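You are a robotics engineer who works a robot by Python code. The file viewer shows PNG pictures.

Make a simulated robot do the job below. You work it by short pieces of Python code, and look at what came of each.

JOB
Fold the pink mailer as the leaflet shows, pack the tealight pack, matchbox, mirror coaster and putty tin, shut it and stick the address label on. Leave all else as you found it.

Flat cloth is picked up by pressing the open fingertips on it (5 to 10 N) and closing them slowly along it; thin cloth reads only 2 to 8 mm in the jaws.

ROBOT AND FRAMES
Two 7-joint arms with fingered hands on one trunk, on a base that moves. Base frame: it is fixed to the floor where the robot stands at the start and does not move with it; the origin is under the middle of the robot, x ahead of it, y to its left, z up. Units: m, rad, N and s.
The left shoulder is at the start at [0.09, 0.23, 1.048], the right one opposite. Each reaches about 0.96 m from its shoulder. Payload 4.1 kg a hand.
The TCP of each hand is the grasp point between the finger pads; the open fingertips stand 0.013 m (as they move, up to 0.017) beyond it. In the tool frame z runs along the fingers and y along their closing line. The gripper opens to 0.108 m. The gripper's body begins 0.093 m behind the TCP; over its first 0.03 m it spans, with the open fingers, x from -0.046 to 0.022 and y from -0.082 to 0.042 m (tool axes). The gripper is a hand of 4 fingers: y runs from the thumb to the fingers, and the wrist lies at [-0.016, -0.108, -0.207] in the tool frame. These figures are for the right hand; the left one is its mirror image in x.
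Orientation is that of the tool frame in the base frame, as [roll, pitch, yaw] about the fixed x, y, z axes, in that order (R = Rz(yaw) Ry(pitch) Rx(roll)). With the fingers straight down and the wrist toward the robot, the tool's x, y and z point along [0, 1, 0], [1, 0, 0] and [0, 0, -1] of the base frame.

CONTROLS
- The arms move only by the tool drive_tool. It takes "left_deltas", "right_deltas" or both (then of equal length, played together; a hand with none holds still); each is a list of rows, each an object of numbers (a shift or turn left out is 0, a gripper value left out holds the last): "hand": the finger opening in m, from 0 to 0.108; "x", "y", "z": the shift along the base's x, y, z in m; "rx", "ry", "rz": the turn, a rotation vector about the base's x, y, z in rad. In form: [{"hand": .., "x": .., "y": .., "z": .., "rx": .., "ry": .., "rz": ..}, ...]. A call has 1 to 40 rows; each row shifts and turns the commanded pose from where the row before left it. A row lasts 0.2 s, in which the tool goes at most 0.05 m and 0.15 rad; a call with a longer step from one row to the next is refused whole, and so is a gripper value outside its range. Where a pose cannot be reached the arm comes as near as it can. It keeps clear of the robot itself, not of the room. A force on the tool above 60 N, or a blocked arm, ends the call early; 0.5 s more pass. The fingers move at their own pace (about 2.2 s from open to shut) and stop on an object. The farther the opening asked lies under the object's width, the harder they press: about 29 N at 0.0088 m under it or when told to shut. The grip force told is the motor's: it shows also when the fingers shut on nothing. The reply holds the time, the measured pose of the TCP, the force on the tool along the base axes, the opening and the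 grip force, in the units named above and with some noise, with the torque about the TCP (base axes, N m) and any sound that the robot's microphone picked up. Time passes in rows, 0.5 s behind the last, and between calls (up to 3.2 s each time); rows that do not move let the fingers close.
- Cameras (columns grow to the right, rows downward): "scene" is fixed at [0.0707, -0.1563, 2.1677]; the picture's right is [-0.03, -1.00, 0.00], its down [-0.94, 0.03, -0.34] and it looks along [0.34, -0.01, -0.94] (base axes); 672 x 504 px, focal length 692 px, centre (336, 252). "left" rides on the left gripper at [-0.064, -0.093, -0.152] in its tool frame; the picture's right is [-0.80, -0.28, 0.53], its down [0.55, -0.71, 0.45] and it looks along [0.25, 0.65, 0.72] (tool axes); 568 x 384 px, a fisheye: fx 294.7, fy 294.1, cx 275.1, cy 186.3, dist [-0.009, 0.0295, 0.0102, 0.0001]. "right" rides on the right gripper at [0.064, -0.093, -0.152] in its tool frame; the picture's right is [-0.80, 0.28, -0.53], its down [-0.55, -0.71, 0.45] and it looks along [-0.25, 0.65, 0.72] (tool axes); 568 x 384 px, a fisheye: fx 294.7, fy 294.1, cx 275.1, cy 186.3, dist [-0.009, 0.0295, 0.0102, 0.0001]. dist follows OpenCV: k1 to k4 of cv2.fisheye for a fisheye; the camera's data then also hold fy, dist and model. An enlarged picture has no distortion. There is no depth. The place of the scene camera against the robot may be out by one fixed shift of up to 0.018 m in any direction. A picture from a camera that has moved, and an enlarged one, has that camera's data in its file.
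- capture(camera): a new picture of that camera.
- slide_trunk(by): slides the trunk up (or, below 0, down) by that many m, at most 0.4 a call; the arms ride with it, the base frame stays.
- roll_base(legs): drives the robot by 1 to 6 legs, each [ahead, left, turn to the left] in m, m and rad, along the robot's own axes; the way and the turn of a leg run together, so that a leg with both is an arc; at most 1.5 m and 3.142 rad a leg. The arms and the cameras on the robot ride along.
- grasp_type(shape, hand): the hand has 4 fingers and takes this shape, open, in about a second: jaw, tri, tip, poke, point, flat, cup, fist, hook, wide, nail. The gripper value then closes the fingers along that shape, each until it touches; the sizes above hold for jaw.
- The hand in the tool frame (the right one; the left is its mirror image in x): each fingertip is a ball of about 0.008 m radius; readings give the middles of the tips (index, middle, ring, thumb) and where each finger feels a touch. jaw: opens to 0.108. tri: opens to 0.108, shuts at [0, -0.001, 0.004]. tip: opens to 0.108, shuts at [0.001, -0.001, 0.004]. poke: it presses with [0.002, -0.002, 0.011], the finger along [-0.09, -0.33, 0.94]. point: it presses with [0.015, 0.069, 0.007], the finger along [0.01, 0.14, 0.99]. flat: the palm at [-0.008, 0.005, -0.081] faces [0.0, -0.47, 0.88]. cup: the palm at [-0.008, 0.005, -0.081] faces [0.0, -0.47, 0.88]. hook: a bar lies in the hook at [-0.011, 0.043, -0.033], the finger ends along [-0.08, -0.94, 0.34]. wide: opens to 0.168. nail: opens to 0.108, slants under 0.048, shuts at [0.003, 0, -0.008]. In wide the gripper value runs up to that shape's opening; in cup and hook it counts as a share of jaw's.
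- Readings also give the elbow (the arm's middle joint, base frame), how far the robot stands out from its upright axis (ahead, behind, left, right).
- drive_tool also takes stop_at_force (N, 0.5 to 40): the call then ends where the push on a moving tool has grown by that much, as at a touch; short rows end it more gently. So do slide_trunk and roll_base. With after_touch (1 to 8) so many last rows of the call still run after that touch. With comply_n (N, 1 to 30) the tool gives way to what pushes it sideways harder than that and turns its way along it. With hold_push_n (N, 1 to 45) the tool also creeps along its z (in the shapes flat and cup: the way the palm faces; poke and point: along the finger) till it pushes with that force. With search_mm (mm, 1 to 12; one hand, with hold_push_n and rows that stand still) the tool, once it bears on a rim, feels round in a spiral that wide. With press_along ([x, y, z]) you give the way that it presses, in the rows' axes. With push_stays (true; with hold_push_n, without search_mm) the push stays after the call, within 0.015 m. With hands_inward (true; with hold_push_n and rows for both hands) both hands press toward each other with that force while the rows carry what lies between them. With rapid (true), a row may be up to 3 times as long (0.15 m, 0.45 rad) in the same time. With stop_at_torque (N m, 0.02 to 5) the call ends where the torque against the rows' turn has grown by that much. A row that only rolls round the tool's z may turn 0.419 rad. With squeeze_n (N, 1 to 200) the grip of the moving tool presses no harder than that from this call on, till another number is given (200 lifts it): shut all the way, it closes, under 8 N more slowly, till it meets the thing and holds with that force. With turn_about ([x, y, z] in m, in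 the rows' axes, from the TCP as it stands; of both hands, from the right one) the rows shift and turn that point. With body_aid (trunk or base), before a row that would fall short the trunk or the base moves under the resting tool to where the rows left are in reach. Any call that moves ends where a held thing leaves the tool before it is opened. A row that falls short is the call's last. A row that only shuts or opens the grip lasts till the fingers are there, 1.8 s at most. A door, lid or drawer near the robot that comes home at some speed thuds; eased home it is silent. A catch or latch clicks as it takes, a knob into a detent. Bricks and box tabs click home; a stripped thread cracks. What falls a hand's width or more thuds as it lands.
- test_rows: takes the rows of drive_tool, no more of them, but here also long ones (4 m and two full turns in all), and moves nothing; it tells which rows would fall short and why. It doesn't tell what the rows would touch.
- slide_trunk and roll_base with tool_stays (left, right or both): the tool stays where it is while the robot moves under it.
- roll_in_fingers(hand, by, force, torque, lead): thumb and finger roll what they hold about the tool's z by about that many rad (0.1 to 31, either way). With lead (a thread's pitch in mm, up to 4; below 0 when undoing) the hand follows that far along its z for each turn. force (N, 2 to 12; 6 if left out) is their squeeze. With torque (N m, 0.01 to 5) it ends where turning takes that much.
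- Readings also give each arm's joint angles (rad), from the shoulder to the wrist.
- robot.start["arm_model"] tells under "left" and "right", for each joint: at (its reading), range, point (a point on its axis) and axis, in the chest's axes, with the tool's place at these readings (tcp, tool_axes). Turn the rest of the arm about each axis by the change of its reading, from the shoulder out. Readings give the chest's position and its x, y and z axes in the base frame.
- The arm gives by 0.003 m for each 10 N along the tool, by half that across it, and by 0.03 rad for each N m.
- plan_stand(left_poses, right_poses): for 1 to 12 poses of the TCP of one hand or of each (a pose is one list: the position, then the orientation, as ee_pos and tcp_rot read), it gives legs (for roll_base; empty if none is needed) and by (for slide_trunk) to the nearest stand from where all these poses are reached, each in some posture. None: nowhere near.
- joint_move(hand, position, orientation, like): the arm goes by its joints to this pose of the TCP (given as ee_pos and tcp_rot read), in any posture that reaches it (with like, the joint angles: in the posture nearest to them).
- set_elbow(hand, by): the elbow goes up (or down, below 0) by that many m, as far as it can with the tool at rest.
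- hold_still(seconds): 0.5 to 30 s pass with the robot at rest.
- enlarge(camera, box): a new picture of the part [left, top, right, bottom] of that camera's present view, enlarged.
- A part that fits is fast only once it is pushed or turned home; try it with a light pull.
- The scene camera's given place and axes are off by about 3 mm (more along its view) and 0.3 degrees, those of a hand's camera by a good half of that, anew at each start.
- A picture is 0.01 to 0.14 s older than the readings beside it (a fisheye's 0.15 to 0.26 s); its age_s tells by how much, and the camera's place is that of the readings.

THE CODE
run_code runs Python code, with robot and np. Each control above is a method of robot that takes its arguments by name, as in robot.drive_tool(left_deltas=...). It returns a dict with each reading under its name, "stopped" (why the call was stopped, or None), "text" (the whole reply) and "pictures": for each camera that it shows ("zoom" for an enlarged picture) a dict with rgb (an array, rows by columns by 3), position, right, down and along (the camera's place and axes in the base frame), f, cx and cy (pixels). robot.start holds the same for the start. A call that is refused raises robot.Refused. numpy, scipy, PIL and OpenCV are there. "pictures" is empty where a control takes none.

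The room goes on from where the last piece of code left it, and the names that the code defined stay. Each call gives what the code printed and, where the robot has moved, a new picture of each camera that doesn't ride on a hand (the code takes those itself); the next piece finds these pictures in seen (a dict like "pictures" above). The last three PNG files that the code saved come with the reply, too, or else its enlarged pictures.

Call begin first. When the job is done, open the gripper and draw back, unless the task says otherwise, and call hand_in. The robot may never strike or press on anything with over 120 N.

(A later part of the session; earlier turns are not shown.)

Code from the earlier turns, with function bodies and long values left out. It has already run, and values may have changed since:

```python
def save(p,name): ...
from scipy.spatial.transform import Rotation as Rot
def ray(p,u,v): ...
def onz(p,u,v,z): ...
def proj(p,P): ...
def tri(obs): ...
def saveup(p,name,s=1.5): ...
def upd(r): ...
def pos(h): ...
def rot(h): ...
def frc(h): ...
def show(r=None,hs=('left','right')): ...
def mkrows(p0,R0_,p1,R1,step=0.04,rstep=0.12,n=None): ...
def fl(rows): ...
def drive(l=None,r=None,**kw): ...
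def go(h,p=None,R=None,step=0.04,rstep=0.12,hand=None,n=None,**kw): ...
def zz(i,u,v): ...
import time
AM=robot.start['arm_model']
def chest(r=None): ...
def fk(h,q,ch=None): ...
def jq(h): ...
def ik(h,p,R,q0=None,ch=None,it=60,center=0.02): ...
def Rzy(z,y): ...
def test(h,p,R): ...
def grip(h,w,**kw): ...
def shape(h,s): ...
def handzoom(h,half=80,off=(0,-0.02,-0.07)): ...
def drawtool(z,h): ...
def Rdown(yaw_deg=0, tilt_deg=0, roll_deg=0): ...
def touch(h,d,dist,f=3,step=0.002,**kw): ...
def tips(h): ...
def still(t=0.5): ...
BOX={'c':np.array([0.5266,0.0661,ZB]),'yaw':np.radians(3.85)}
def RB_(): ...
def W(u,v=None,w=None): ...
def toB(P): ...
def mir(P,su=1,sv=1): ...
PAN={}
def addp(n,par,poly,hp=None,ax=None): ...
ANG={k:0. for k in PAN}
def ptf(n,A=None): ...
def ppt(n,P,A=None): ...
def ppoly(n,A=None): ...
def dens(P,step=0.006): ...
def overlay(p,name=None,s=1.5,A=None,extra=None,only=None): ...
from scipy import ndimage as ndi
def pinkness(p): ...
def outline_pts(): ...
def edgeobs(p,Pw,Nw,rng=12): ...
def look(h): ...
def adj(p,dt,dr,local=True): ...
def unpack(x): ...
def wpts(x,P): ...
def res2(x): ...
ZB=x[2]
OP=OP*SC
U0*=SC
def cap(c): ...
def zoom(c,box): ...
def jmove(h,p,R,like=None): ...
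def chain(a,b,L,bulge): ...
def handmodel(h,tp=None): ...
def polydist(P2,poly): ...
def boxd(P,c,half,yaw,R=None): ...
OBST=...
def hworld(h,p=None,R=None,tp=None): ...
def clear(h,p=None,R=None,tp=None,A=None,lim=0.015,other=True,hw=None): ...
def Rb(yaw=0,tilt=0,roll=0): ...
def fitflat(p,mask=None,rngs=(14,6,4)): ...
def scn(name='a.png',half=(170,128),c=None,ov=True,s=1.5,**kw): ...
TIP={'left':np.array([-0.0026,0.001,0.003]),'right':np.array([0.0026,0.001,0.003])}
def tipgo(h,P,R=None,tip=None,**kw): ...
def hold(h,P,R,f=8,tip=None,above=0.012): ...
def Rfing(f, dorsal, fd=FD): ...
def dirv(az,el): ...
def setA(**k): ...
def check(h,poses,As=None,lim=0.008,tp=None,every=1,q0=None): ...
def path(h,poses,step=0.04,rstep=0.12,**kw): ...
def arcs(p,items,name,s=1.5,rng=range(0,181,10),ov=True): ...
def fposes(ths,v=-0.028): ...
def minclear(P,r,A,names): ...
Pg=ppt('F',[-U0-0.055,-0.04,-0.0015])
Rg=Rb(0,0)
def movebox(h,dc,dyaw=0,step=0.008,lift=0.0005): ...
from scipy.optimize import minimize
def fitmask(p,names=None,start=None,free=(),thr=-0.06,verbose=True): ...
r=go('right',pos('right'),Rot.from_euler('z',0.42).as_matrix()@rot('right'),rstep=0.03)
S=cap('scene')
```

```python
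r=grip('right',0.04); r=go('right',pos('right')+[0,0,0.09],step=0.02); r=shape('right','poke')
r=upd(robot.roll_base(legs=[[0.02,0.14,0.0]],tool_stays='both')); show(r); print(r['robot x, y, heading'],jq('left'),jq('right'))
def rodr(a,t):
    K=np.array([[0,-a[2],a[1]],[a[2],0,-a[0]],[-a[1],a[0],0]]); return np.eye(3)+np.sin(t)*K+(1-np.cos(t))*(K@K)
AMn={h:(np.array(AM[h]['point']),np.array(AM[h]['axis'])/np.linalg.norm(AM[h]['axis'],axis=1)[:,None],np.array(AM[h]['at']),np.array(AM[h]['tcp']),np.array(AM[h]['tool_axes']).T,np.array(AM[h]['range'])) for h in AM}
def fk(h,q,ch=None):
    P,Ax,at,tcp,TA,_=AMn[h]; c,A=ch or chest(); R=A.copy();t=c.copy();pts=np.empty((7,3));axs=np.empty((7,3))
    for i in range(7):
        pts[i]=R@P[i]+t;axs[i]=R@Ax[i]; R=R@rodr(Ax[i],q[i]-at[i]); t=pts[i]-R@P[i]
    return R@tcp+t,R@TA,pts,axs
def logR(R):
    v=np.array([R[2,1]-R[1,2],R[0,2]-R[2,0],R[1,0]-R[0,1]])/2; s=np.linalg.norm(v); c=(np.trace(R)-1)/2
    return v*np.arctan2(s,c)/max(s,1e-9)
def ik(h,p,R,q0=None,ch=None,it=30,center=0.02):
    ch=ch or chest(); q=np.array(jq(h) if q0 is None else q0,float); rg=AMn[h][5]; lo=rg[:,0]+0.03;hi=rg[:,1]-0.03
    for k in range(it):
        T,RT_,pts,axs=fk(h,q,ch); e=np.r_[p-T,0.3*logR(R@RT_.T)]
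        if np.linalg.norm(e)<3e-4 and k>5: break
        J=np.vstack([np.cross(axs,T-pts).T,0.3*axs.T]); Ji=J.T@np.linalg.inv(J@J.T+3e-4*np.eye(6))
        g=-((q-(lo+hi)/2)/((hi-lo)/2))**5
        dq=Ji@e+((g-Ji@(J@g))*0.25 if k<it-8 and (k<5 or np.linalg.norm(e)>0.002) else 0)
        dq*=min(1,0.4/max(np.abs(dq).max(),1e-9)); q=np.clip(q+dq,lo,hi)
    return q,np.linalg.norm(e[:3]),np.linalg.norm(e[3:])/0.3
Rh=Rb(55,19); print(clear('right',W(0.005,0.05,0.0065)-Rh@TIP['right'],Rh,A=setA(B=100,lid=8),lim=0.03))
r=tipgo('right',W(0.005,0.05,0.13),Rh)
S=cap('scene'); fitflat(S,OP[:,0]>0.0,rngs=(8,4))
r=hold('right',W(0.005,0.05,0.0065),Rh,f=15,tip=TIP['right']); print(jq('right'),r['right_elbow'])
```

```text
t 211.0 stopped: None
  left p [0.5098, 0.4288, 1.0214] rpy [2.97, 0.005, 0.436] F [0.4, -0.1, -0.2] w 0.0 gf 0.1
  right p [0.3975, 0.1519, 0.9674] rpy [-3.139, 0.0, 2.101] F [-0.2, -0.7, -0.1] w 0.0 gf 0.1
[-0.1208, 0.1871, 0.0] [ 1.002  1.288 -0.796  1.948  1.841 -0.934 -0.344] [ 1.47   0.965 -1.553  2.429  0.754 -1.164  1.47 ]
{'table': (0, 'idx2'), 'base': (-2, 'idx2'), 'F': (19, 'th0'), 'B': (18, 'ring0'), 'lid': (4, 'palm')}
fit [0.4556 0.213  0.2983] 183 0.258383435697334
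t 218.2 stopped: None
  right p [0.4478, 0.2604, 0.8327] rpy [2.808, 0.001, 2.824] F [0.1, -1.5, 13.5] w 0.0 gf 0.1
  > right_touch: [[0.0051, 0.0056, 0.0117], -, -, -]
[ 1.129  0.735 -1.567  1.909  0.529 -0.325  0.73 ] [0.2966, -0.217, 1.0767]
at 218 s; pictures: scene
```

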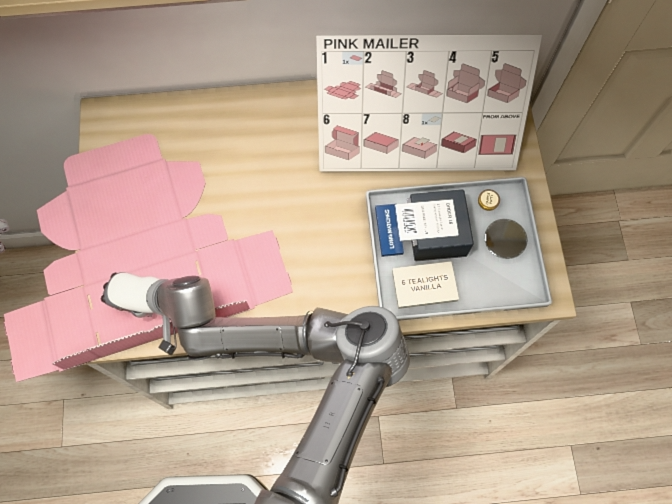

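```python
from scipy.spatial.transform import Slerp
def slerp(Ra,Rb_,t): return Rot.from_rotvec(Rot.from_matrix(Rb_@Ra.T).as_rotvec()*t).as_matrix()@Ra
def bodyclear(h,S,keep,p,R,A,oth=None,names=None):
    P=(S[:,:3]@R.T+p); r=S[:,3]; Pk,rk=P[keep],r[keep]
    m=min((f(Pk)-rk).min() for f in OBST.values())
    PB=toB(Pk)
    for n in (names or PAN):
        Rn,t=ptf(n,A); Q=(PB-t)@Rn; near=np.abs(Q[:,2])-rk<m+0.002
        if near.any(): m=min(m,(np.hypot(polydist(Q[near,:2],PAN[n]['poly']),Q[near,2]+0.0015)-rk[near]-0.0015).min())
    if oth is not None: m=min(m,(np.linalg.norm(P[::2,None]-oth[0][::2],axis=2)-r[::2,None]-oth[1][::2]).min()-0.005)
    return m
def armpts(h,q):
    pts=fk(h,q)[2]; P=[pts[3]+(pts[5]-pts[3])*t for t in np.linspace(0,1,9)]+[pts[1]+(pts[3]-pts[1])*t for t in np.linspace(0.3,1,5)]
    return np.array(P),np.r_[np.linspace(0.062,0.045,9),np.full(5,0.06)]
def otherpts(h):
    o='left' if h=='right' else 'right'; P,r,_=hworld(o); P2,r2=armpts(o,jq(o)); return np.vstack([P,np.repeat(P2,2,0)]),np.r_[r,np.repeat(r2,2)]
def search(h,Ps,As,sampler,n=300,tip=None,tp=None,excl=('idx2',),top=5,cap_=0.015,useother=True,seed=0,names=None,ntry=25,q0=None):
    S,nm=handmodel(h,tp); keep=~np.isin(nm,excl); tip=TIP[h] if tip is None else tip; oth=otherpts(h) if useother else None
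    rs=np.random.RandomState(seed); c=[]; ts=np.linspace(0,1,len(Ps))
    for k in range(n):
        par,Rf=sampler(rs); m=1
        for t,P,A in zip(ts,Ps,As):
            R=Rf(t); m=min(m,bodyclear(h,S,keep,P-R@tip,R,A,oth,names))
            if m<0: break
        c.append((min(m,cap_)+0.02*m,par,Rf))
    c.sort(key=lambda a:-a[0]); out=[]; rg=AMn[h][5]
    for m,par,Rf in c[:ntry]:
        q=jq(h) if q0 is None else q0; mg=9; ok=True; q1=None; am=1
        R=Rf(0)
        for t in (0.25,0.5,0.75): 
            Ri=slerp(fk(h,jq(h) if q0 is None else q0)[1],R,t); q=ik(h,pos(h)+(Ps[0]-R@tip-pos(h))*t,Ri,q,it=12)[0]
        for t,P in zip(ts,Ps):
            R=Rf(t); q,ep,er=ik(h,P-R@tip,R,q); mg=min(mg,np.minimum(q-rg[:,0],rg[:,1]-q).min()); ok&=ep<0.002 and er<0.02
            if q1 is None: q1=q.copy()
            Pa,ra=armpts(h,q); am=min(am,min((f(Pa)-ra).min() for f in OBST.values()))
            if oth is not None: am=min(am,(np.linalg.norm(Pa[:,None]-oth[0],axis=2)-ra[:,None]-oth[1]).min())
        out.append((min(m,cap_)*40+min(mg,0.35)-(0 if ok else 5)+min(am-0.03,0)*20,m,mg,am,ok,par,Rf,q1))
    out.sort(key=lambda a:-a[0])
    for o in out[:top]: print('clear %.3f margin %.2f arm %.3f'%o[1:4],o[4],np.round(o[5]),np.round(o[7],2))
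    return out
def Rfe(az,el,ro):
    # poke finger along (az,el) in box axes; ro=0: back of the finger up/ahead, ro>0 rolls it clockwise seen from the wrist
    f=dirv(az,el); d=dirv(az,el+90); return Rfing(f,rodr(f,np.radians(ro))@d)
def samp2(r0,r1):
    def s(rs):
        a=np.array([rs.uniform(*b) for b in r0]); b=np.array([rs.uniform(*b) for b in r1]); Ra,Rb2=Rfe(*a),Rfe(*b)
        return np.r_[a,b],(lambda t:slerp(Ra,Rb2,t))
    return s
ths=np.linspace(-3,98,6); As=[setA(B=t) for t in ths]; Ps=[ppt('wL',[0.262,0.135,-0.012],A) for A in As]
t0=time.time()
out=search('left',Ps,As,samp2([(-110,-50),(0,25),(-120,60)],[(-150,-90),(-50,10),(-120,60)]),n=250)
print(time.time()-t0)
```

```text
clear 0.008 margin 0.03 arm 0.068 False [ -92.   25.  -55. -122.  -27.   56.] [ 0.79  0.2   1.63  0.09  1.6  -1.5  -1.18]
clear 0.003 margin 0.18 arm 0.052 False [-102.   22.  -41. -121.  -23.  -18.] [ 0.79  0.02  1.58  0.54  1.6  -1.69 -0.97]
clear 0.006 margin 0.03 arm 0.058 False [ -94.   19.  -37. -116.    7.   56.] [ 0.8   0.05  1.63  0.46  1.57 -1.7  -1.17]
clear 0.005 margin 0.03 arm 0.122 False [-101.   22.  -91. -113.  -43.   33.] [ 0.48  0.24  0.22  0.91  2.19 -0.73 -0.14]
clear 0.005 margin 0.03 arm 0.128 False [-104.   16.   15. -141.  -24.   41.] [ 0.82  0.3   1.54  0.08  1.55 -1.98 -1.79]
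4.264724493026733
at 218 s; pictures: none, as the robot has not moved
```

```python
r=go('right',pos('right')+[0,0,0.012])
r=upd(robot.roll_base(legs=[[0.09,0.0,0.0]],tool_stays='both')); 
r=upd(robot.slide_trunk(by=-0.05,tool_stays='both')); show(r); print(r['robot x, y, heading'],jq('left'),jq('right'))
r=hold('right',W(0.005,0.05,0.0065),Rh,f=15,tip=TIP['right'],above=0.01); print(jq('right'),r['right_elbow'])
out=search('left',Ps,As,samp2([(-110,-50),(5,30),(-120,30)],[(-140,-90),(-50,10),(-120,60)]),n=500,ntry=40)
```

```text
t 223.0 stopped: None
  left p [0.5077, 0.4289, 1.021] rpy [2.97, 0.005, 0.436] F [0.2, 1.1, -0.7] w 0.0 gf 0.1
  right p [0.4464, 0.2594, 0.8385] rpy [2.819, 0.002, 2.824] F [-0.1, 0.0, -0.4] w 0.0 gf 0.1
[-0.0316, 0.1894, -0.005] [ 0.946  1.504 -0.667  2.232  1.918 -0.894 -0.201] [ 1.072  0.798 -1.48   2.248  0.417 -0.609  0.841]
t 226.4 stopped: None
  right p [0.447, 0.2604, 0.8328] rpy [2.8, 0.0, 2.823] F [1.3, -1.9, 14.6] w 0.0 gf 0.0
  > right_touch: [[0.005, 0.004, 0.0115], -, -, -]
[ 1.045  0.796 -1.473  2.232  0.401 -0.586  0.831] [0.3644, -0.2467, 1.016]
clear 0.006 margin 0.14 arm 0.096 True [-101.   27.  -96. -109.  -43.   33.] [ 0.18  0.4  -0.06  1.53  2.19 -0.38  0.29]
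clear 0.005 margin 0.15 arm 0.057 True [ -95.   18.  -73. -121.  -19.   15.] [ 0.2   0.09  0.3   1.4   2.23 -0.66 -0.39]
clear 0.003 margin 0.18 arm 0.088 True [-103.   15.  -59. -124.  -48.   13.] [ 0.36  0.1   0.47  1.08  2.31 -1.07 -0.65]
clear 0.004 margin 0.07 arm 0.049 True [-109.   15.  -47. -128.  -15.   16.] [ 0.57  0.17  0.63  0.59  2.32 -1.49 -0.9 ]
clear 0.004 margin 0.03 arm 0.041 True [ -98.   14.  -44. -109.   -6.   40.] [ 0.5   0.09  0.67  0.77  2.35 -1.38 -1.02]
at 226 s; pictures: scene
```

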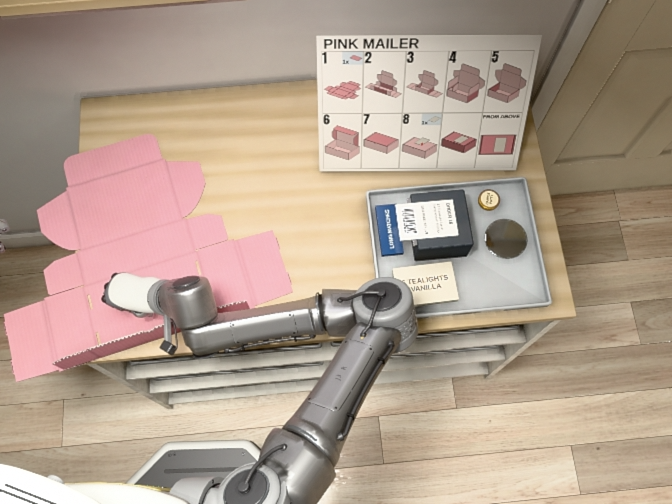

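```python
def pansd(P,r,A,names=None):
    PB=toB(P); m=1
    for n in (names or PAN):
        Rn,t=ptf(n,A); Q=(PB-t)@Rn; m=min(m,(np.hypot(polydist(Q[:,:2],PAN[n]['poly']),Q[:,2]+0.0015)-r-0.0015).min())
    return m
def search(h,Ps,As,sampler,n=300,tip=None,tp=None,excl=('idx2',),top=5,cap_=0.012,useother=True,seed=0,names=None,ntry=25,q0=None):
    S,nm=handmodel(h,tp); keep=~np.isin(nm,excl); tip=TIP[h] if tip is None else tip; oth=otherpts(h) if useother else None
    rs=np.random.RandomState(seed); c=[]; ts=np.linspace(0,1,len(Ps))
    for k in range(n):
        par,Rf=sampler(rs); m=1
        for t,P,A in zip(ts,Ps,As):
            R=Rf(t); m=min(m,bodyclear(h,S,keep,P-R@tip,R,A,oth,names))
            if m<0: break
        c.append((min(m,cap_)+0.02*m,par,Rf))
    c.sort(key=lambda a:-a[0]); out=[]; rg=AMn[h][5]
    for m,par,Rf in c[:ntry]:
        q=jq(h) if q0 is None else q0; mg=9; ok=True; q1=None; am=1
        R=Rf(0); pS,RS=fk(h,q)[:2]
        for t in (0.2,0.4,0.6,0.8): q=ik(h,pS+(Ps[0]-R@tip-pS)*t,slerp(RS,R,t),q,it=12)[0]
        for t,P,A in zip(ts,Ps,As):
            R=Rf(t); q,ep,er=ik(h,P-R@tip,R,q); mg=min(mg,np.minimum(q-rg[:,0],rg[:,1]-q).min()); ok&=ep<0.002 and er<0.02
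            if q1 is None: q1=q.copy()
            Pa,ra=armpts(h,q); am=min(am,min((f(Pa)-ra).min() for f in OBST.values()),pansd(Pa,ra,A))
            if oth is not None: am=min(am,(np.linalg.norm(Pa[:,None]-oth[0],axis=2)-ra[:,None]-oth[1]).min())
        out.append((min(m,cap_)*40+min(mg,0.35)-(0 if ok else 5)+min(am-0.04,0)*20,m,mg,am,ok,par,Rf,q1))
    out.sort(key=lambda a:-a[0])
    for o in out[:top]: print('clear %.3f margin %.2f arm %.3f'%o[1:4],o[4],np.round(o[5]),np.round(o[7],2))
    return out
Ps=[ppt('wL',[0.255,0.155,-0.012],A) for A in As]
out=search('left',Ps,As,samp2([(-110,-50),(-15,20),(-190,-60)],[(-140,-80),(-60,0),(-150,40)]),n=800,ntry=80,excl=('idx2','idx1'),top=8)
```

```text
clear 0.012 margin 0.59 arm 0.041 True [-106.    5. -166. -139.   -4.  -48.] [ 0.85  1.11 -0.99  1.59  1.86 -0.87  1.9 ]
clear 0.012 margin 0.40 arm 0.136 True [-105.    6. -160. -115.  -41.  -28.] [ 0.81  1.14 -1.    1.66  1.8  -0.73  1.93]
clear 0.012 margin 0.58 arm 0.093 True [-106.   -7. -143. -114.  -25.  -13.] [ 0.62  1.1  -0.86  1.84  1.14 -0.7   2.15]
clear 0.012 margin 0.59 arm 0.100 True [ -95.    3. -150. -118.  -29.   -7.] [ 0.53  1.07 -0.79  1.87  1.09 -0.67  2.41]
clear 0.012 margin 0.66 arm 0.102 True [-103.   -1. -137. -121.  -58.  -10.] [ 0.5   1.07 -0.78  1.85  1.05 -0.56  2.17]
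clear 0.011 margin 0.59 arm 0.088 True [-101.   -8. -134. -108.  -39.   -2.] [ 0.39  0.94 -0.6   1.89  0.8  -0.77  2.17]
clear 0.012 margin 0.31 arm 0.095 True [ -98.   -0. -141. -112.  -43.  -39.] [ 0.43  1.   -0.67  1.88  0.94 -0.7   2.31]
clear 0.010 margin 0.61 arm 0.093 True [-109.   -1. -126. -125.  -25.   -7.] [ 0.49  1.08 -0.83  1.8   1.09 -0.33  1.95]
at 226 s; pictures: none, as the robot has not moved
```

```python
Rf=out[2][6]; R0_=Rf(0)
def tp_(h,P,R,tip=None): return (np.array(P)-R@(TIP[h] if tip is None else tip),R)
app=[tp_('left',W(0.24,0.23,0.14),R0_),tp_('left',W(0.255,0.21,-0.02),R0_),tp_('left',W(0.255,0.155,-0.02),R0_)]
check('left',app,lim=0.02)
r=path('left',app[:1]); show(r,['left']); print(jq('left'))
r=path('left',app[1:2]); show(r,['left']); print(jq('left'),toB(tips('left'))[0])
r=path('left',app[2:],step=0.015); show(r); print(toB(tips('left'))[0])
z=scn(c=W(0.12,0.08,0.03))
```

```text
0  mg0.49@4 {}
1  mg0.67@4 {}
2  mg0.67@4 {'wL': (5, 'idx1')}
t 230.9 stopped: None
  left p [0.6135, 0.5065, 0.9632] rpy [-2.057, 0.631, 3.071] F [0.0, -0.1, 0.0] w 0.0 gf 0.2
  > right_touch: [[0.0061, 0.0021, 0.0103], -, -, -]
[ 0.867  1.527 -0.944  2.033  1.604 -0.675  2.058]
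t 233.0 stopped: None
  left p [0.6348, 0.4893, 0.804] rpy [-2.06, 0.631, 3.069] F [-0.6, -0.1, -0.5] w 0.0 gf 0.0
  > right_touch: [[0.0054, 0.0031, 0.0109], -, -, -]
[ 0.752  1.3   -1.096  1.861  1.335 -0.501  2.082] [ 0.2544  0.2083 -0.0177]
t 234.3 stopped: None
  left p [0.651, 0.4403, 0.8028] rpy [-2.061, 0.638, 3.075] F [0.7, 0.5, -0.6] w 0.0 gf 0.1
  right p [0.4471, 0.2601, 0.8322] rpy [2.802, 0.002, 2.823] F [1.0, -2.7, 13.9] w 0.0 gf 0.0
  > right_touch: [[0.0049, 0.003, 0.0111], -, -, -]
[ 0.2555  0.1567 -0.0189]
at 234 s; pictures: scene, a.png
```

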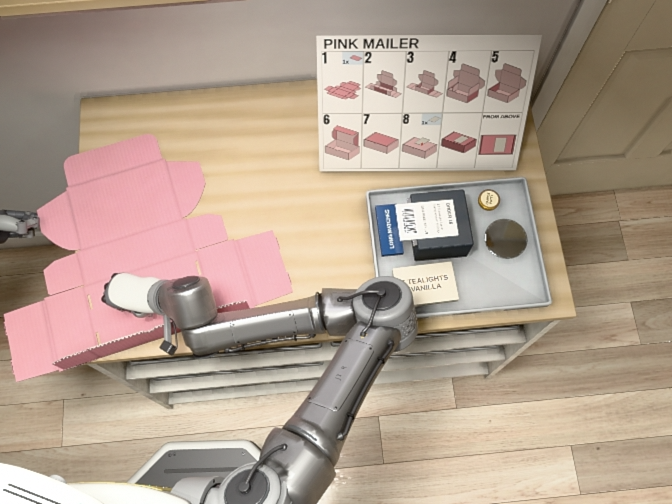

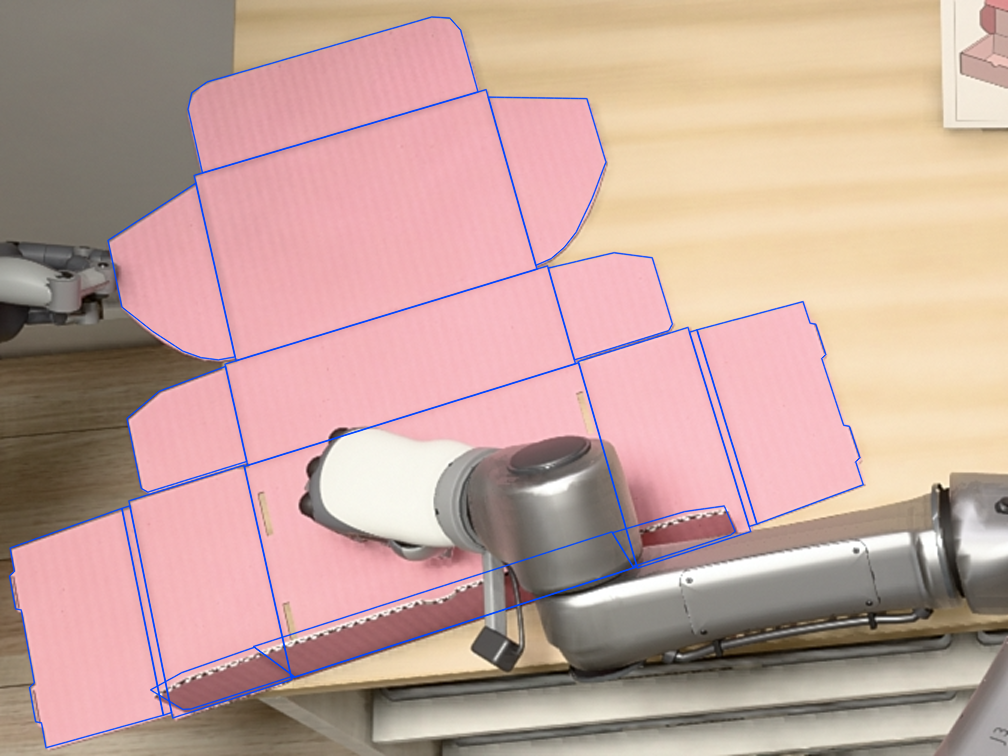

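```python
def bposes(ths,v=0.152):
    return [tp_('left',ppt('wL',[0.255,v,-0.012],setA(B=t)),Rf(np.clip((t+3)/101,0,1))) for t in ths]
for a,b in [(0,21),(24,45)]:
    r=path('left',bposes(np.arange(a,b+1,3))); r=still(); print(r['stopped'],toB(tips('left'))[0],r['left_mean force'],r['right_mean force'],toB(tips('right'))[0])
ANG['B']=42; ANG['lid']=5
z=scn(c=W(0.10,0.05,0.05)); overlay(cap('right'),'b.png'); overlay(cap('left'),'c.png')
```

```text
None [0.2476 0.1496 0.0513] [0.6, 0.54, -1.05] [-2.58, -5.57, 14.46] [0.0064 0.0509 0.0057]
None [0.2147 0.1511 0.1172] [0.61, 0.42, -1.95] [-0.63, -2.37, 14.43] [0.0058 0.0532 0.0052]
at 240 s; pictures: scene, a.png, b.png, c.png
```

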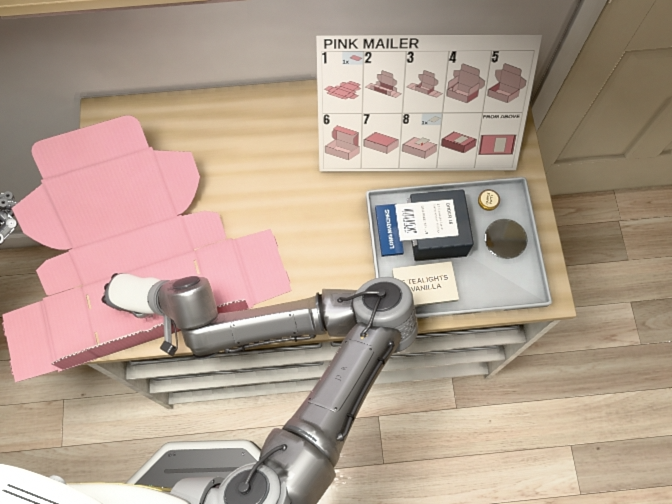

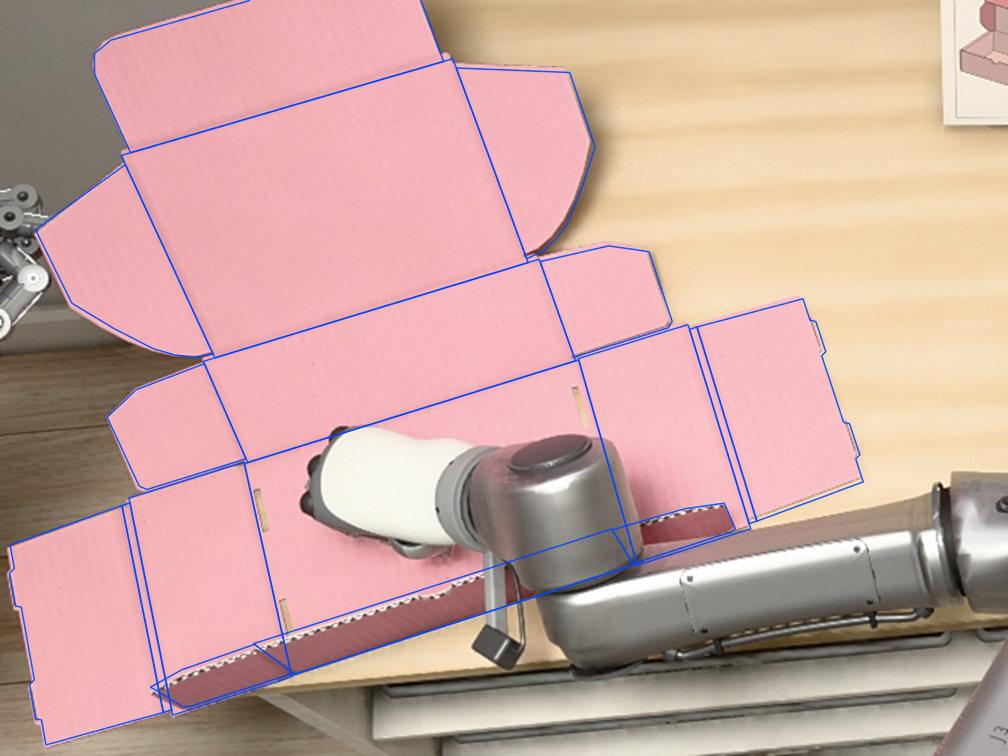

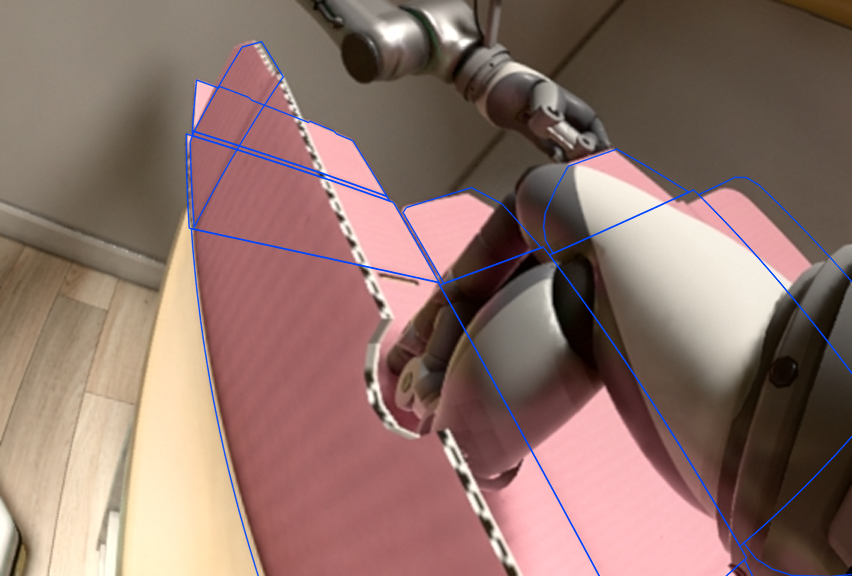

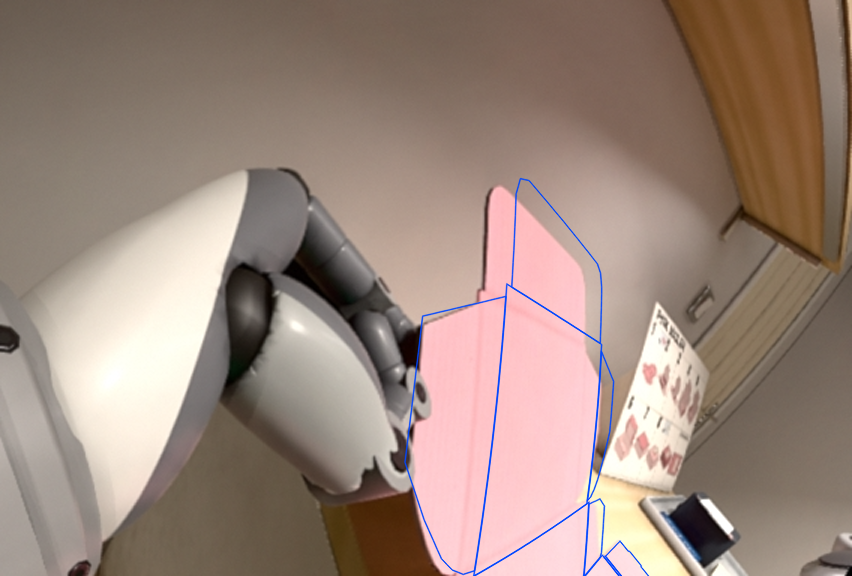

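```python
for a,b in [(48,72),(75,96)]:
    r=path('left',bposes(np.arange(a,b+1,3))); r=still(); print(r['stopped'],toB(tips('left'))[0],r['left_mean force'],r['right_mean force'],toB(tips('right'))[0])
ANG['B']=92; ANG['lid']=4
z=scn(c=W(0.05,0.03,0.05)); overlay(cap('right'),'b.png'); overlay(cap('left'),'c.png')
```

```text
None [0.1312 0.1562 0.1663] [1.21, 0.82, -0.04] [0.97, 2.0, 14.28] [0.0057 0.0537 0.0073]
None [0.058  0.1549 0.1717] [0.55, 0.48, 0.24] [1.46, 2.94, 15.89] [0.0061 0.0541 0.0083]
at 246 s; pictures: scene, a.png, b.png, c.png
```

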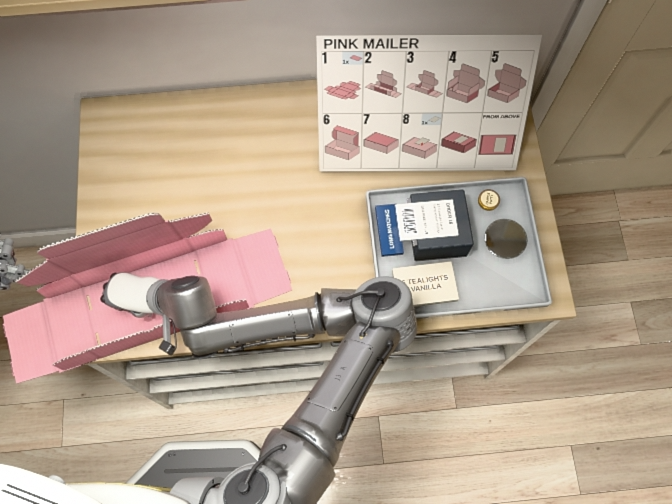

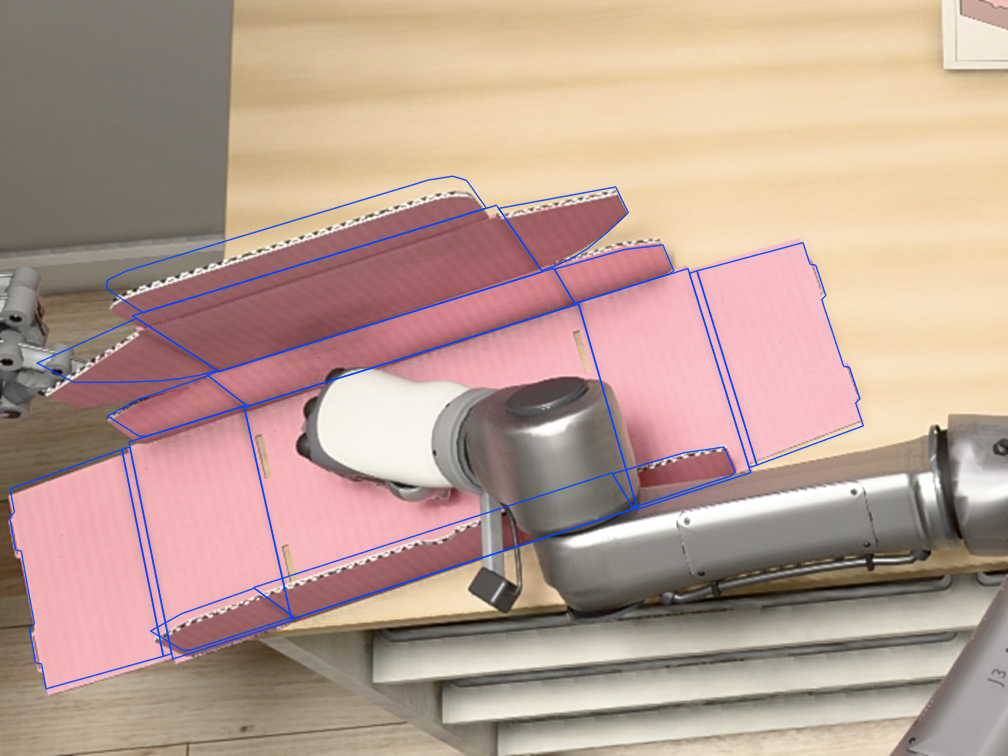

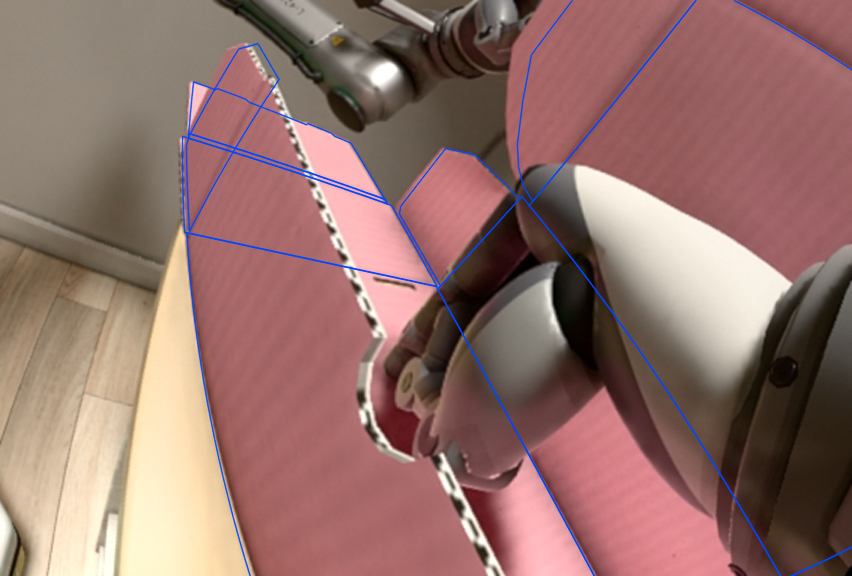

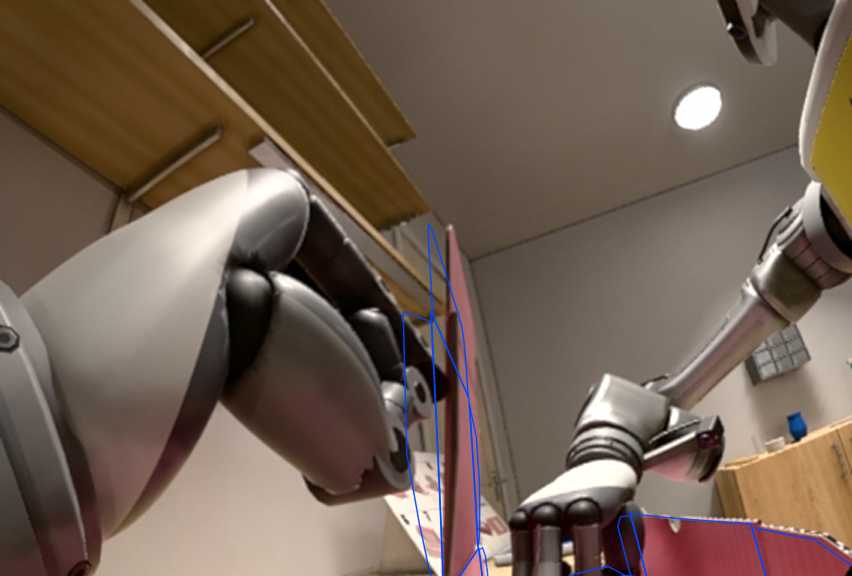

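```python
r=path('left',bposes([88,80,72,64,56,48]))
r=go('left',pos('left')+RB_()@np.array([0.0,0.07,0.0])); r=go('left',W(0.10,0.30,0.22),Rb(-90,20))
r=go('right',pos('right')+[0,0,0.12],step=0.02); ANG['B']=55; ANG['lid']=0; ANG['F']=90
r=shape('right','jaw'); r=grip('right',0.04)
flat=(np.abs(OP[:,0])<0.085)
fitflat(cap('scene'),flat,rngs=(6,4))
Pg=ppt('F',[-U0-0.055,-0.035,-0.0015]); Rg=Rb(0,0)
r=path('right',[(Pg+[0,0,0.07],Rg)]); show(r,['right']); print(jq('right'),r['right_elbow'])
z=scn(c=W(0.05,0.0,0.05)); arcs(z,[('B','T',PAN['T']['poly'][3]),('B','B',PAN['B']['poly'][1])],'a.png')
```

```text
fit [0.4554 0.2139 0.3132] 84 0.3202054106440117
t 259.9 stopped: None
  right p [0.4073, 0.1872, 0.9476] rpy [3.043, -0.035, 2.162] F [0.1, -0.2, 0.3] w 0.0416 gf 0.1
  > right hand out of reach, approached as far as the arm can: row 7 (row 7: joint 3, 4 at its end (1 is at the shoulder); short by 0.01 m and 0.07 rad)
[ 2.405  0.668 -2.553  2.519 -0.007 -0.67   2.674] [0.3165, -0.0804, 1.4338]
at 260 s; pictures: scene, a.png
```

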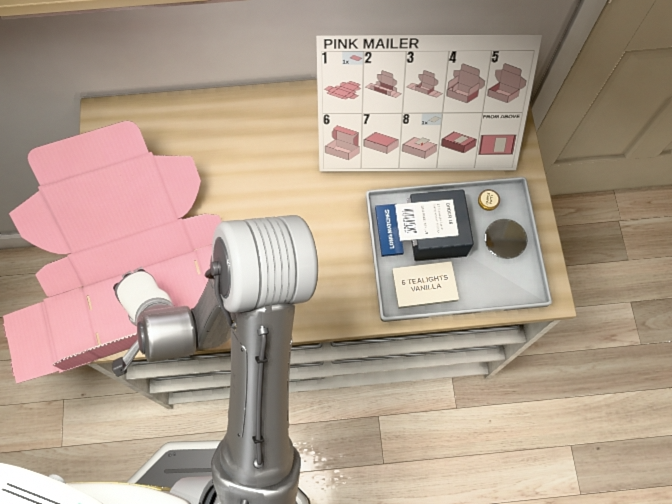

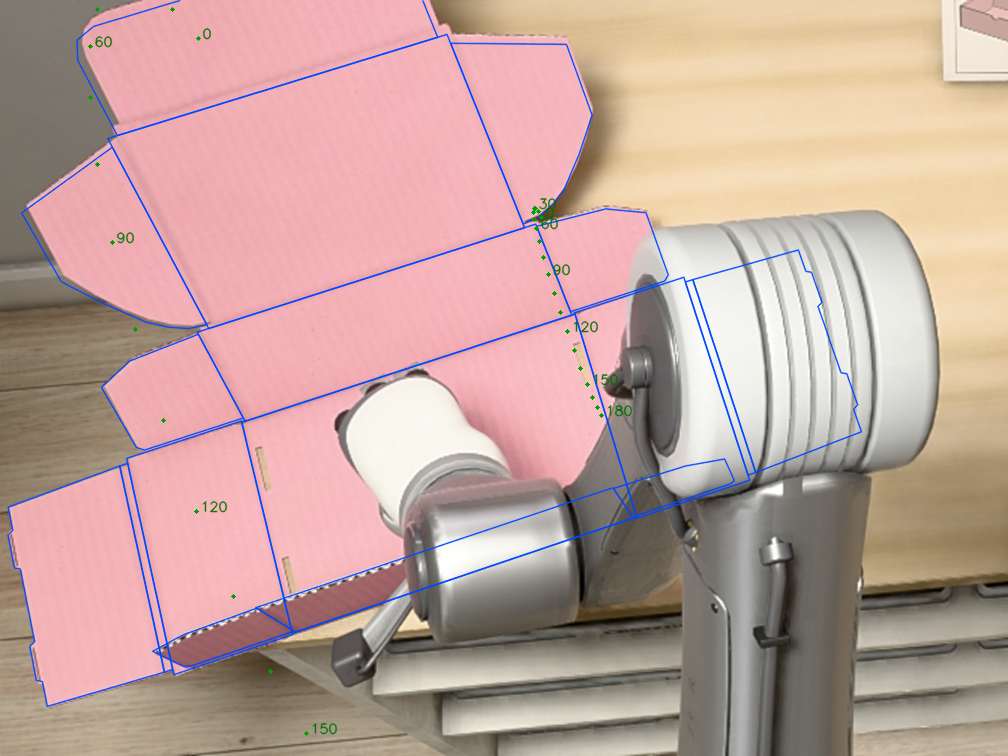

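```python
r=upd(robot.roll_base(legs=[[-0.15,-0.09,0.005]],tool_stays='both')); show(r); print(r['robot x, y, heading'],jq('right'),r['right_elbow'])
r=upd(robot.set_elbow(hand='right',by=-0.25)); print(jq('right'),r['right_elbow'])
r=path('right',[(Pg+[0,0,0.07],Rg)]); show(r,['right']); print(jq('right'),r['right_elbow'])
```

```text
t 264.1 stopped: None
  left p [0.461, 0.5269, 1.0438] rpy [2.789, 0.002, 0.298] F [0.1, -0.1, -0.7] w 0.0 gf 0.0
  right p [0.4078, 0.1856, 0.9459] rpy [3.049, -0.037, 2.157] F [-0.8, -0.8, -0.2] w 0.0416 gf 0.0
[-0.1824, 0.1029, 0.004] [ 2.311  0.48  -2.456  1.979  0.182 -0.316  2.609] [0.2038, -0.1026, 1.3959]
[ 1.489  0.672 -1.4    2.098  0.813 -1.154  1.354] [0.2821, -0.2454, 1.1489]
t 267.3 stopped: None
  right p [0.3934, 0.1562, 0.9491] rpy [3.134, -0.004, 1.885] F [0.3, -0.2, -0.2] w 0.0416 gf 0.0
[ 1.529  0.665 -1.395  2.15   0.901 -1.401  1.58 ] [0.2814, -0.2386, 1.1628]
at 267 s; pictures: scene
```

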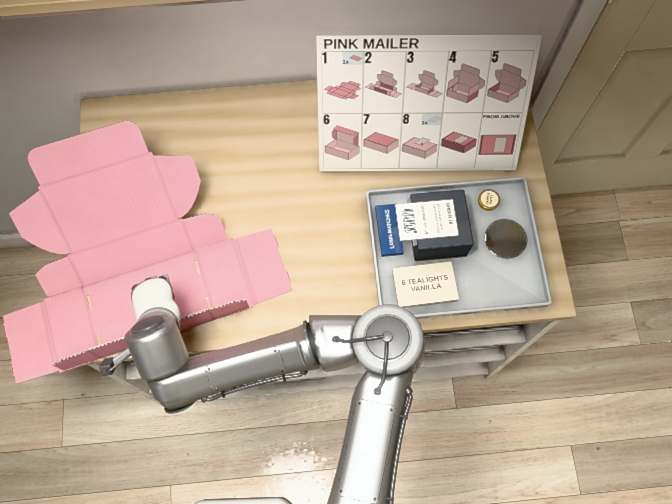

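```python
ANG['B']=52
r=go('right',Pg,Rg,step=0.02); r=grip('right',0.0,squeeze_n=10); r=still(); show(r,['right'])
r=movebox('right',[0.02,-0.115],-0.25); show(r,['right']); still()
S=cap('scene'); fitmask(S); fitflat(S,flat,rngs=(10,6,4)); z=scn()
```

```text
t 272.3 stopped: None
  right p [0.3924, 0.1551, 0.8773] rpy [-3.133, 0.007, 1.889] F [0.2, 1.0, 0.3] w 0.0002 gf 10.0
  > right_touch: [[0.0082, -0.0012, 0.0046], [-0.0106, -0.0016, 0.0048], [-0.0269, -0.0038, -0.0003], [-0.0001, -0.0054, 0.0028]]
t 275.4 stopped: None
  right p [0.4001, 0.0601, 0.8768] rpy [-3.133, 0.001, 1.638] F [-0.3, -0.8, -0.1] w 0.0002 gf 10.4
  > right_touch: [[0.0078, -0.0031, 0.0049], [-0.0097, -0.0019, 0.0043], [-0.0278, -0.0005, -0.0004], [0.002, -0.0062, 0.0021]]
mask fit {'c': array([0.4777, 0.1148, 0.8226]), 'yaw': np.float64(0.08584602257802258)} -0.8171961199523974
fit [0.4697 0.104  0.1189] 117 0.2478971867010484
at 276 s; pictures: scene, a.png
```

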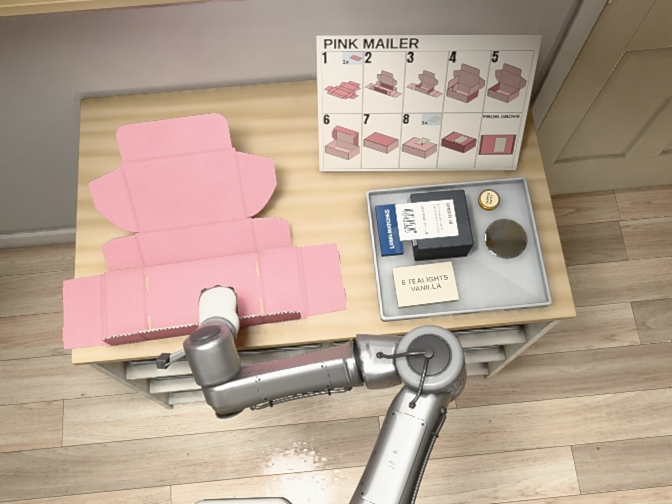

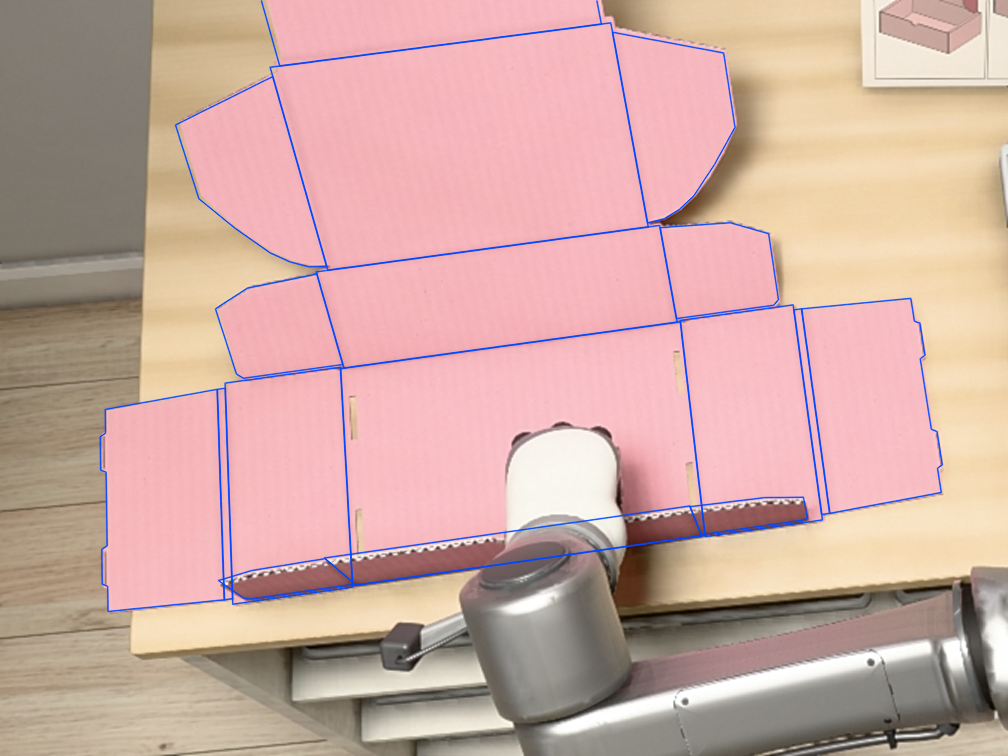

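```python
r=grip('right',0.04,squeeze_n=200); r=go('right',pos('right')+[0,0,0.07],step=0.02); r=grip('right',0.104)
Rh=Rb(8,1); Ph=W(0,-0.243,0.010)
print(clear('right',Ph,Rh,A=setA(B=135,lid=10),lim=0.03))
r=go('right',Ph+[0,0,0.10],Rh); 
fitflat(cap('scene'),flat,rngs=(6,4)); Ph=W(0,-0.243,0.010)
r=hold('right',Ph,Rh,f=14); print(toB(tips('right')),jq('right'))
ths=np.linspace(50,132,6); As=[setA(B=t,lid=6) for t in ths]; Ps=[ppt('lid',[0.26,0.04,-0.012],A) for A in As]
out=search('left',Ps,As,samp2([(-160,-100),(-20,25),(-170,30)],[(-170,-90),(-70,-20),(-150,60)]),n=800,ntry=80,top=6)
```

```text
{'table': (-1, 'mid2'), 'eBR': (29, 'idx1'), 'oR': (21, 'idx2'), 'sR': (16, 'idx2'), 'iR': (-3, 'mid2')}
fit [0.4695 0.1044 0.1177] 72 0.24142916994505115
t 287.9 stopped: None
  right p [0.4965, -0.1391, 0.8344] rpy [3.112, 0.011, 1.831] F [-1.7, -2.5, 13.5] w 0.1008 gf 0.1
  > right_touch: [-, [-0.0082, 0.0613, 0.0142], -, [-0.0051, -0.0661, 0.0085]]
[[ 0.0567 -0.2279  0.0097]
 [ 0.0576 -0.2463  0.01  ]
 [ 0.0611 -0.2639  0.0129]
 [-0.0595 -0.2608  0.008 ]] [ 1.134  1.164 -1.414  1.97   0.738 -0.862  1.136]
clear -0.002 margin 0.27 arm 0.041 False [-125.  -16.  -50. -139.  -27.  -84.] [ 1.32  0.37 -2.29  0.48  1.48  1.47  1.76]
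clear 0.004 margin 0.03 arm 0.041 False [-157.   -1.  -88. -104.  -61.    6.] [ 1.41  0.38 -2.54  0.46  1.4   1.66  2.53]
clear 0.003 margin 0.03 arm 0.076 False [-154.   20. -158. -134.  -56. -117.] [ 1.58  0.43 -2.54  0.46  1.    1.82  2.91]
clear -0.002 margin 0.18 arm 0.044 False [-134.  -11.  -59. -148.  -43. -108.] [ 1.25  0.28 -2.35  0.22  1.44  1.51  2.12]
clear 0.002 margin 0.03 arm 0.043 False [-145.   -6.  -70. -164.  -66.  -62.] [ 1.37  0.36 -2.51  0.46  1.49  1.57  2.23]
clear 0.002 margin 0.03 arm 0.049 False [-152.   18. -158. -142.  -24.   52.] [ 1.45  0.31 -2.54  0.06  1.06  1.88  2.97]
at 288 s; pictures: scene
```

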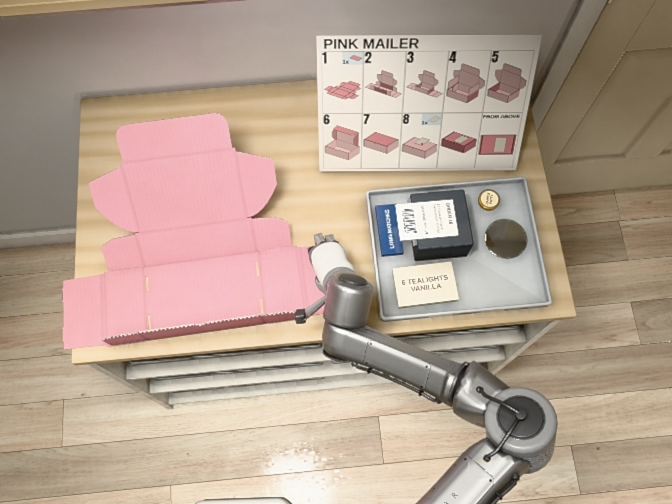

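```python
ths=np.linspace(46,134,6); As=[setA(B=t,lid=6,wL=4) for t in ths]; Ps=[ppt('wL',[0.258,0.145,-0.012],A) for A in As]
out=search('left',Ps,As,samp2([(-125,-85),(-25,15),(-150,-20)],[(-130,-60),(-70,-20),(-90,60)]),n=800,ntry=80,top=6,excl=('idx2','idx1'))
```

```text
clear 0.004 margin 0.44 arm 0.098 True [-120.  -21.  -73.  -78.  -28.   50.] [ 1.08  0.6  -1.17  0.49  0.11  1.05  2.28]
clear 0.004 margin 0.51 arm 0.077 True [-121.  -10.  -79. -112.  -38.   -7.] [ 1.06  0.62 -1.2   0.55  0.19  1.01  2.43]
clear 0.004 margin 0.49 arm 0.108 True [-119.   -7.  -86.  -70.  -39.   26.] [ 1.04  0.71 -1.22  0.76  0.22  0.82  2.51]
clear 0.004 margin 0.53 arm 0.102 True [-120.  -13.  -76.  -89.  -41.    8.] [ 1.04  0.61 -1.15  0.56  0.17  0.99  2.34]
clear 0.004 margin 0.77 arm 0.097 True [-91. -14. -85. -96. -54.  13.] [ 0.7   0.71 -0.69  1.43  0.18 -0.15  2.09]
clear 0.004 margin 0.66 arm 0.106 True [ -90.  -12.  -92. -103.  -67.   16.] [ 0.72  0.74 -0.72  1.48  0.24 -0.26  2.19]
at 288 s; pictures: none, as the robot has not moved
```

```python
Rf=out[4][6]
def bposes(ths,v=0.146):
    return [tp_('left',ppt('wL',[0.258,v,-0.012],setA(B=t,lid=6,wL=4)),Rf(np.clip((t-46)/88,0,1))) for t in ths]
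def rpath(h,poses,chunk=40,**kw):
    # like path, but carries on after a spurious stop by the resting holder hand
    for k in range(6):
        r=path(h,poses,**kw)
        if r['stopped'] and 'held thing' in r['stopped'] and h not in r['stopped']:
            d=[np.linalg.norm(p-pos(h)) for p,R in poses]; poses=poses[min(int(np.argmin(d))+1,len(poses)-1):]; print('resumed')
        else: break
    return r
app=[tp_('left',ppt('wL',[0.258,0.24,-0.012],setA(B=46))+[0,0,0.05],Rf(0)),bposes([40],0.22)[0],bposes([40])[0]]
check('left',app,lim=0.02)
check('left',bposes([60,90,134]),[setA(B=t,lid=6,wL=4) for t in (60,90,134)],lim=0.02)
r=rpath('left',app); show(r); print(jq('left'))
r=rpath('left',bposes(np.arange(44,101,4))); r=still(); print(r['stopped'],toB(tips('left'))[0],r['left_mean force'],r['right_mean force'])
ANG.update(B=100,lid=6,wL=4)
z=scn(c=W(0.03,0.0,0.05))
```

```text
0  mg0.53@7 {}
1  mg0.78@7 {}
2  mg0.94@7 {'wL': (-10, 'th1')}
0  mg0.84@7 {'wL': (1, 'idx1')}
1  mg1.15@4 {'wL': (3, 'idx2')}
2  mg0.71@6 {'wL': (2, 'idx2')}
t 292.8 stopped: None
  left p [0.6637, 0.2797, 0.939] rpy [2.44, 1.305, 1.3] F [-0.1, 0.5, -0.4] w 0.0 gf 0.0
  right p [0.4963, -0.1395, 0.8344] rpy [3.114, 0.01, 1.832] F [-2.5, -1.2, 13.5] w 0.1004 gf 0.1
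  > left_touch: [-, -, -, [-0.0072, -0.0376, -0.0349]]
  > right_touch: [-, [-0.009, 0.0625, 0.0123], -, [-0.0043, -0.0662, 0.0085]]
[ 0.726  0.695 -0.726  1.283 -0.115 -0.019  2.409]
None [0.0431 0.1459 0.1763] [0.7, 0.04, -0.07] [-2.7, -1.2, 13.86]
at 297 s; pictures: scene, a.png
```

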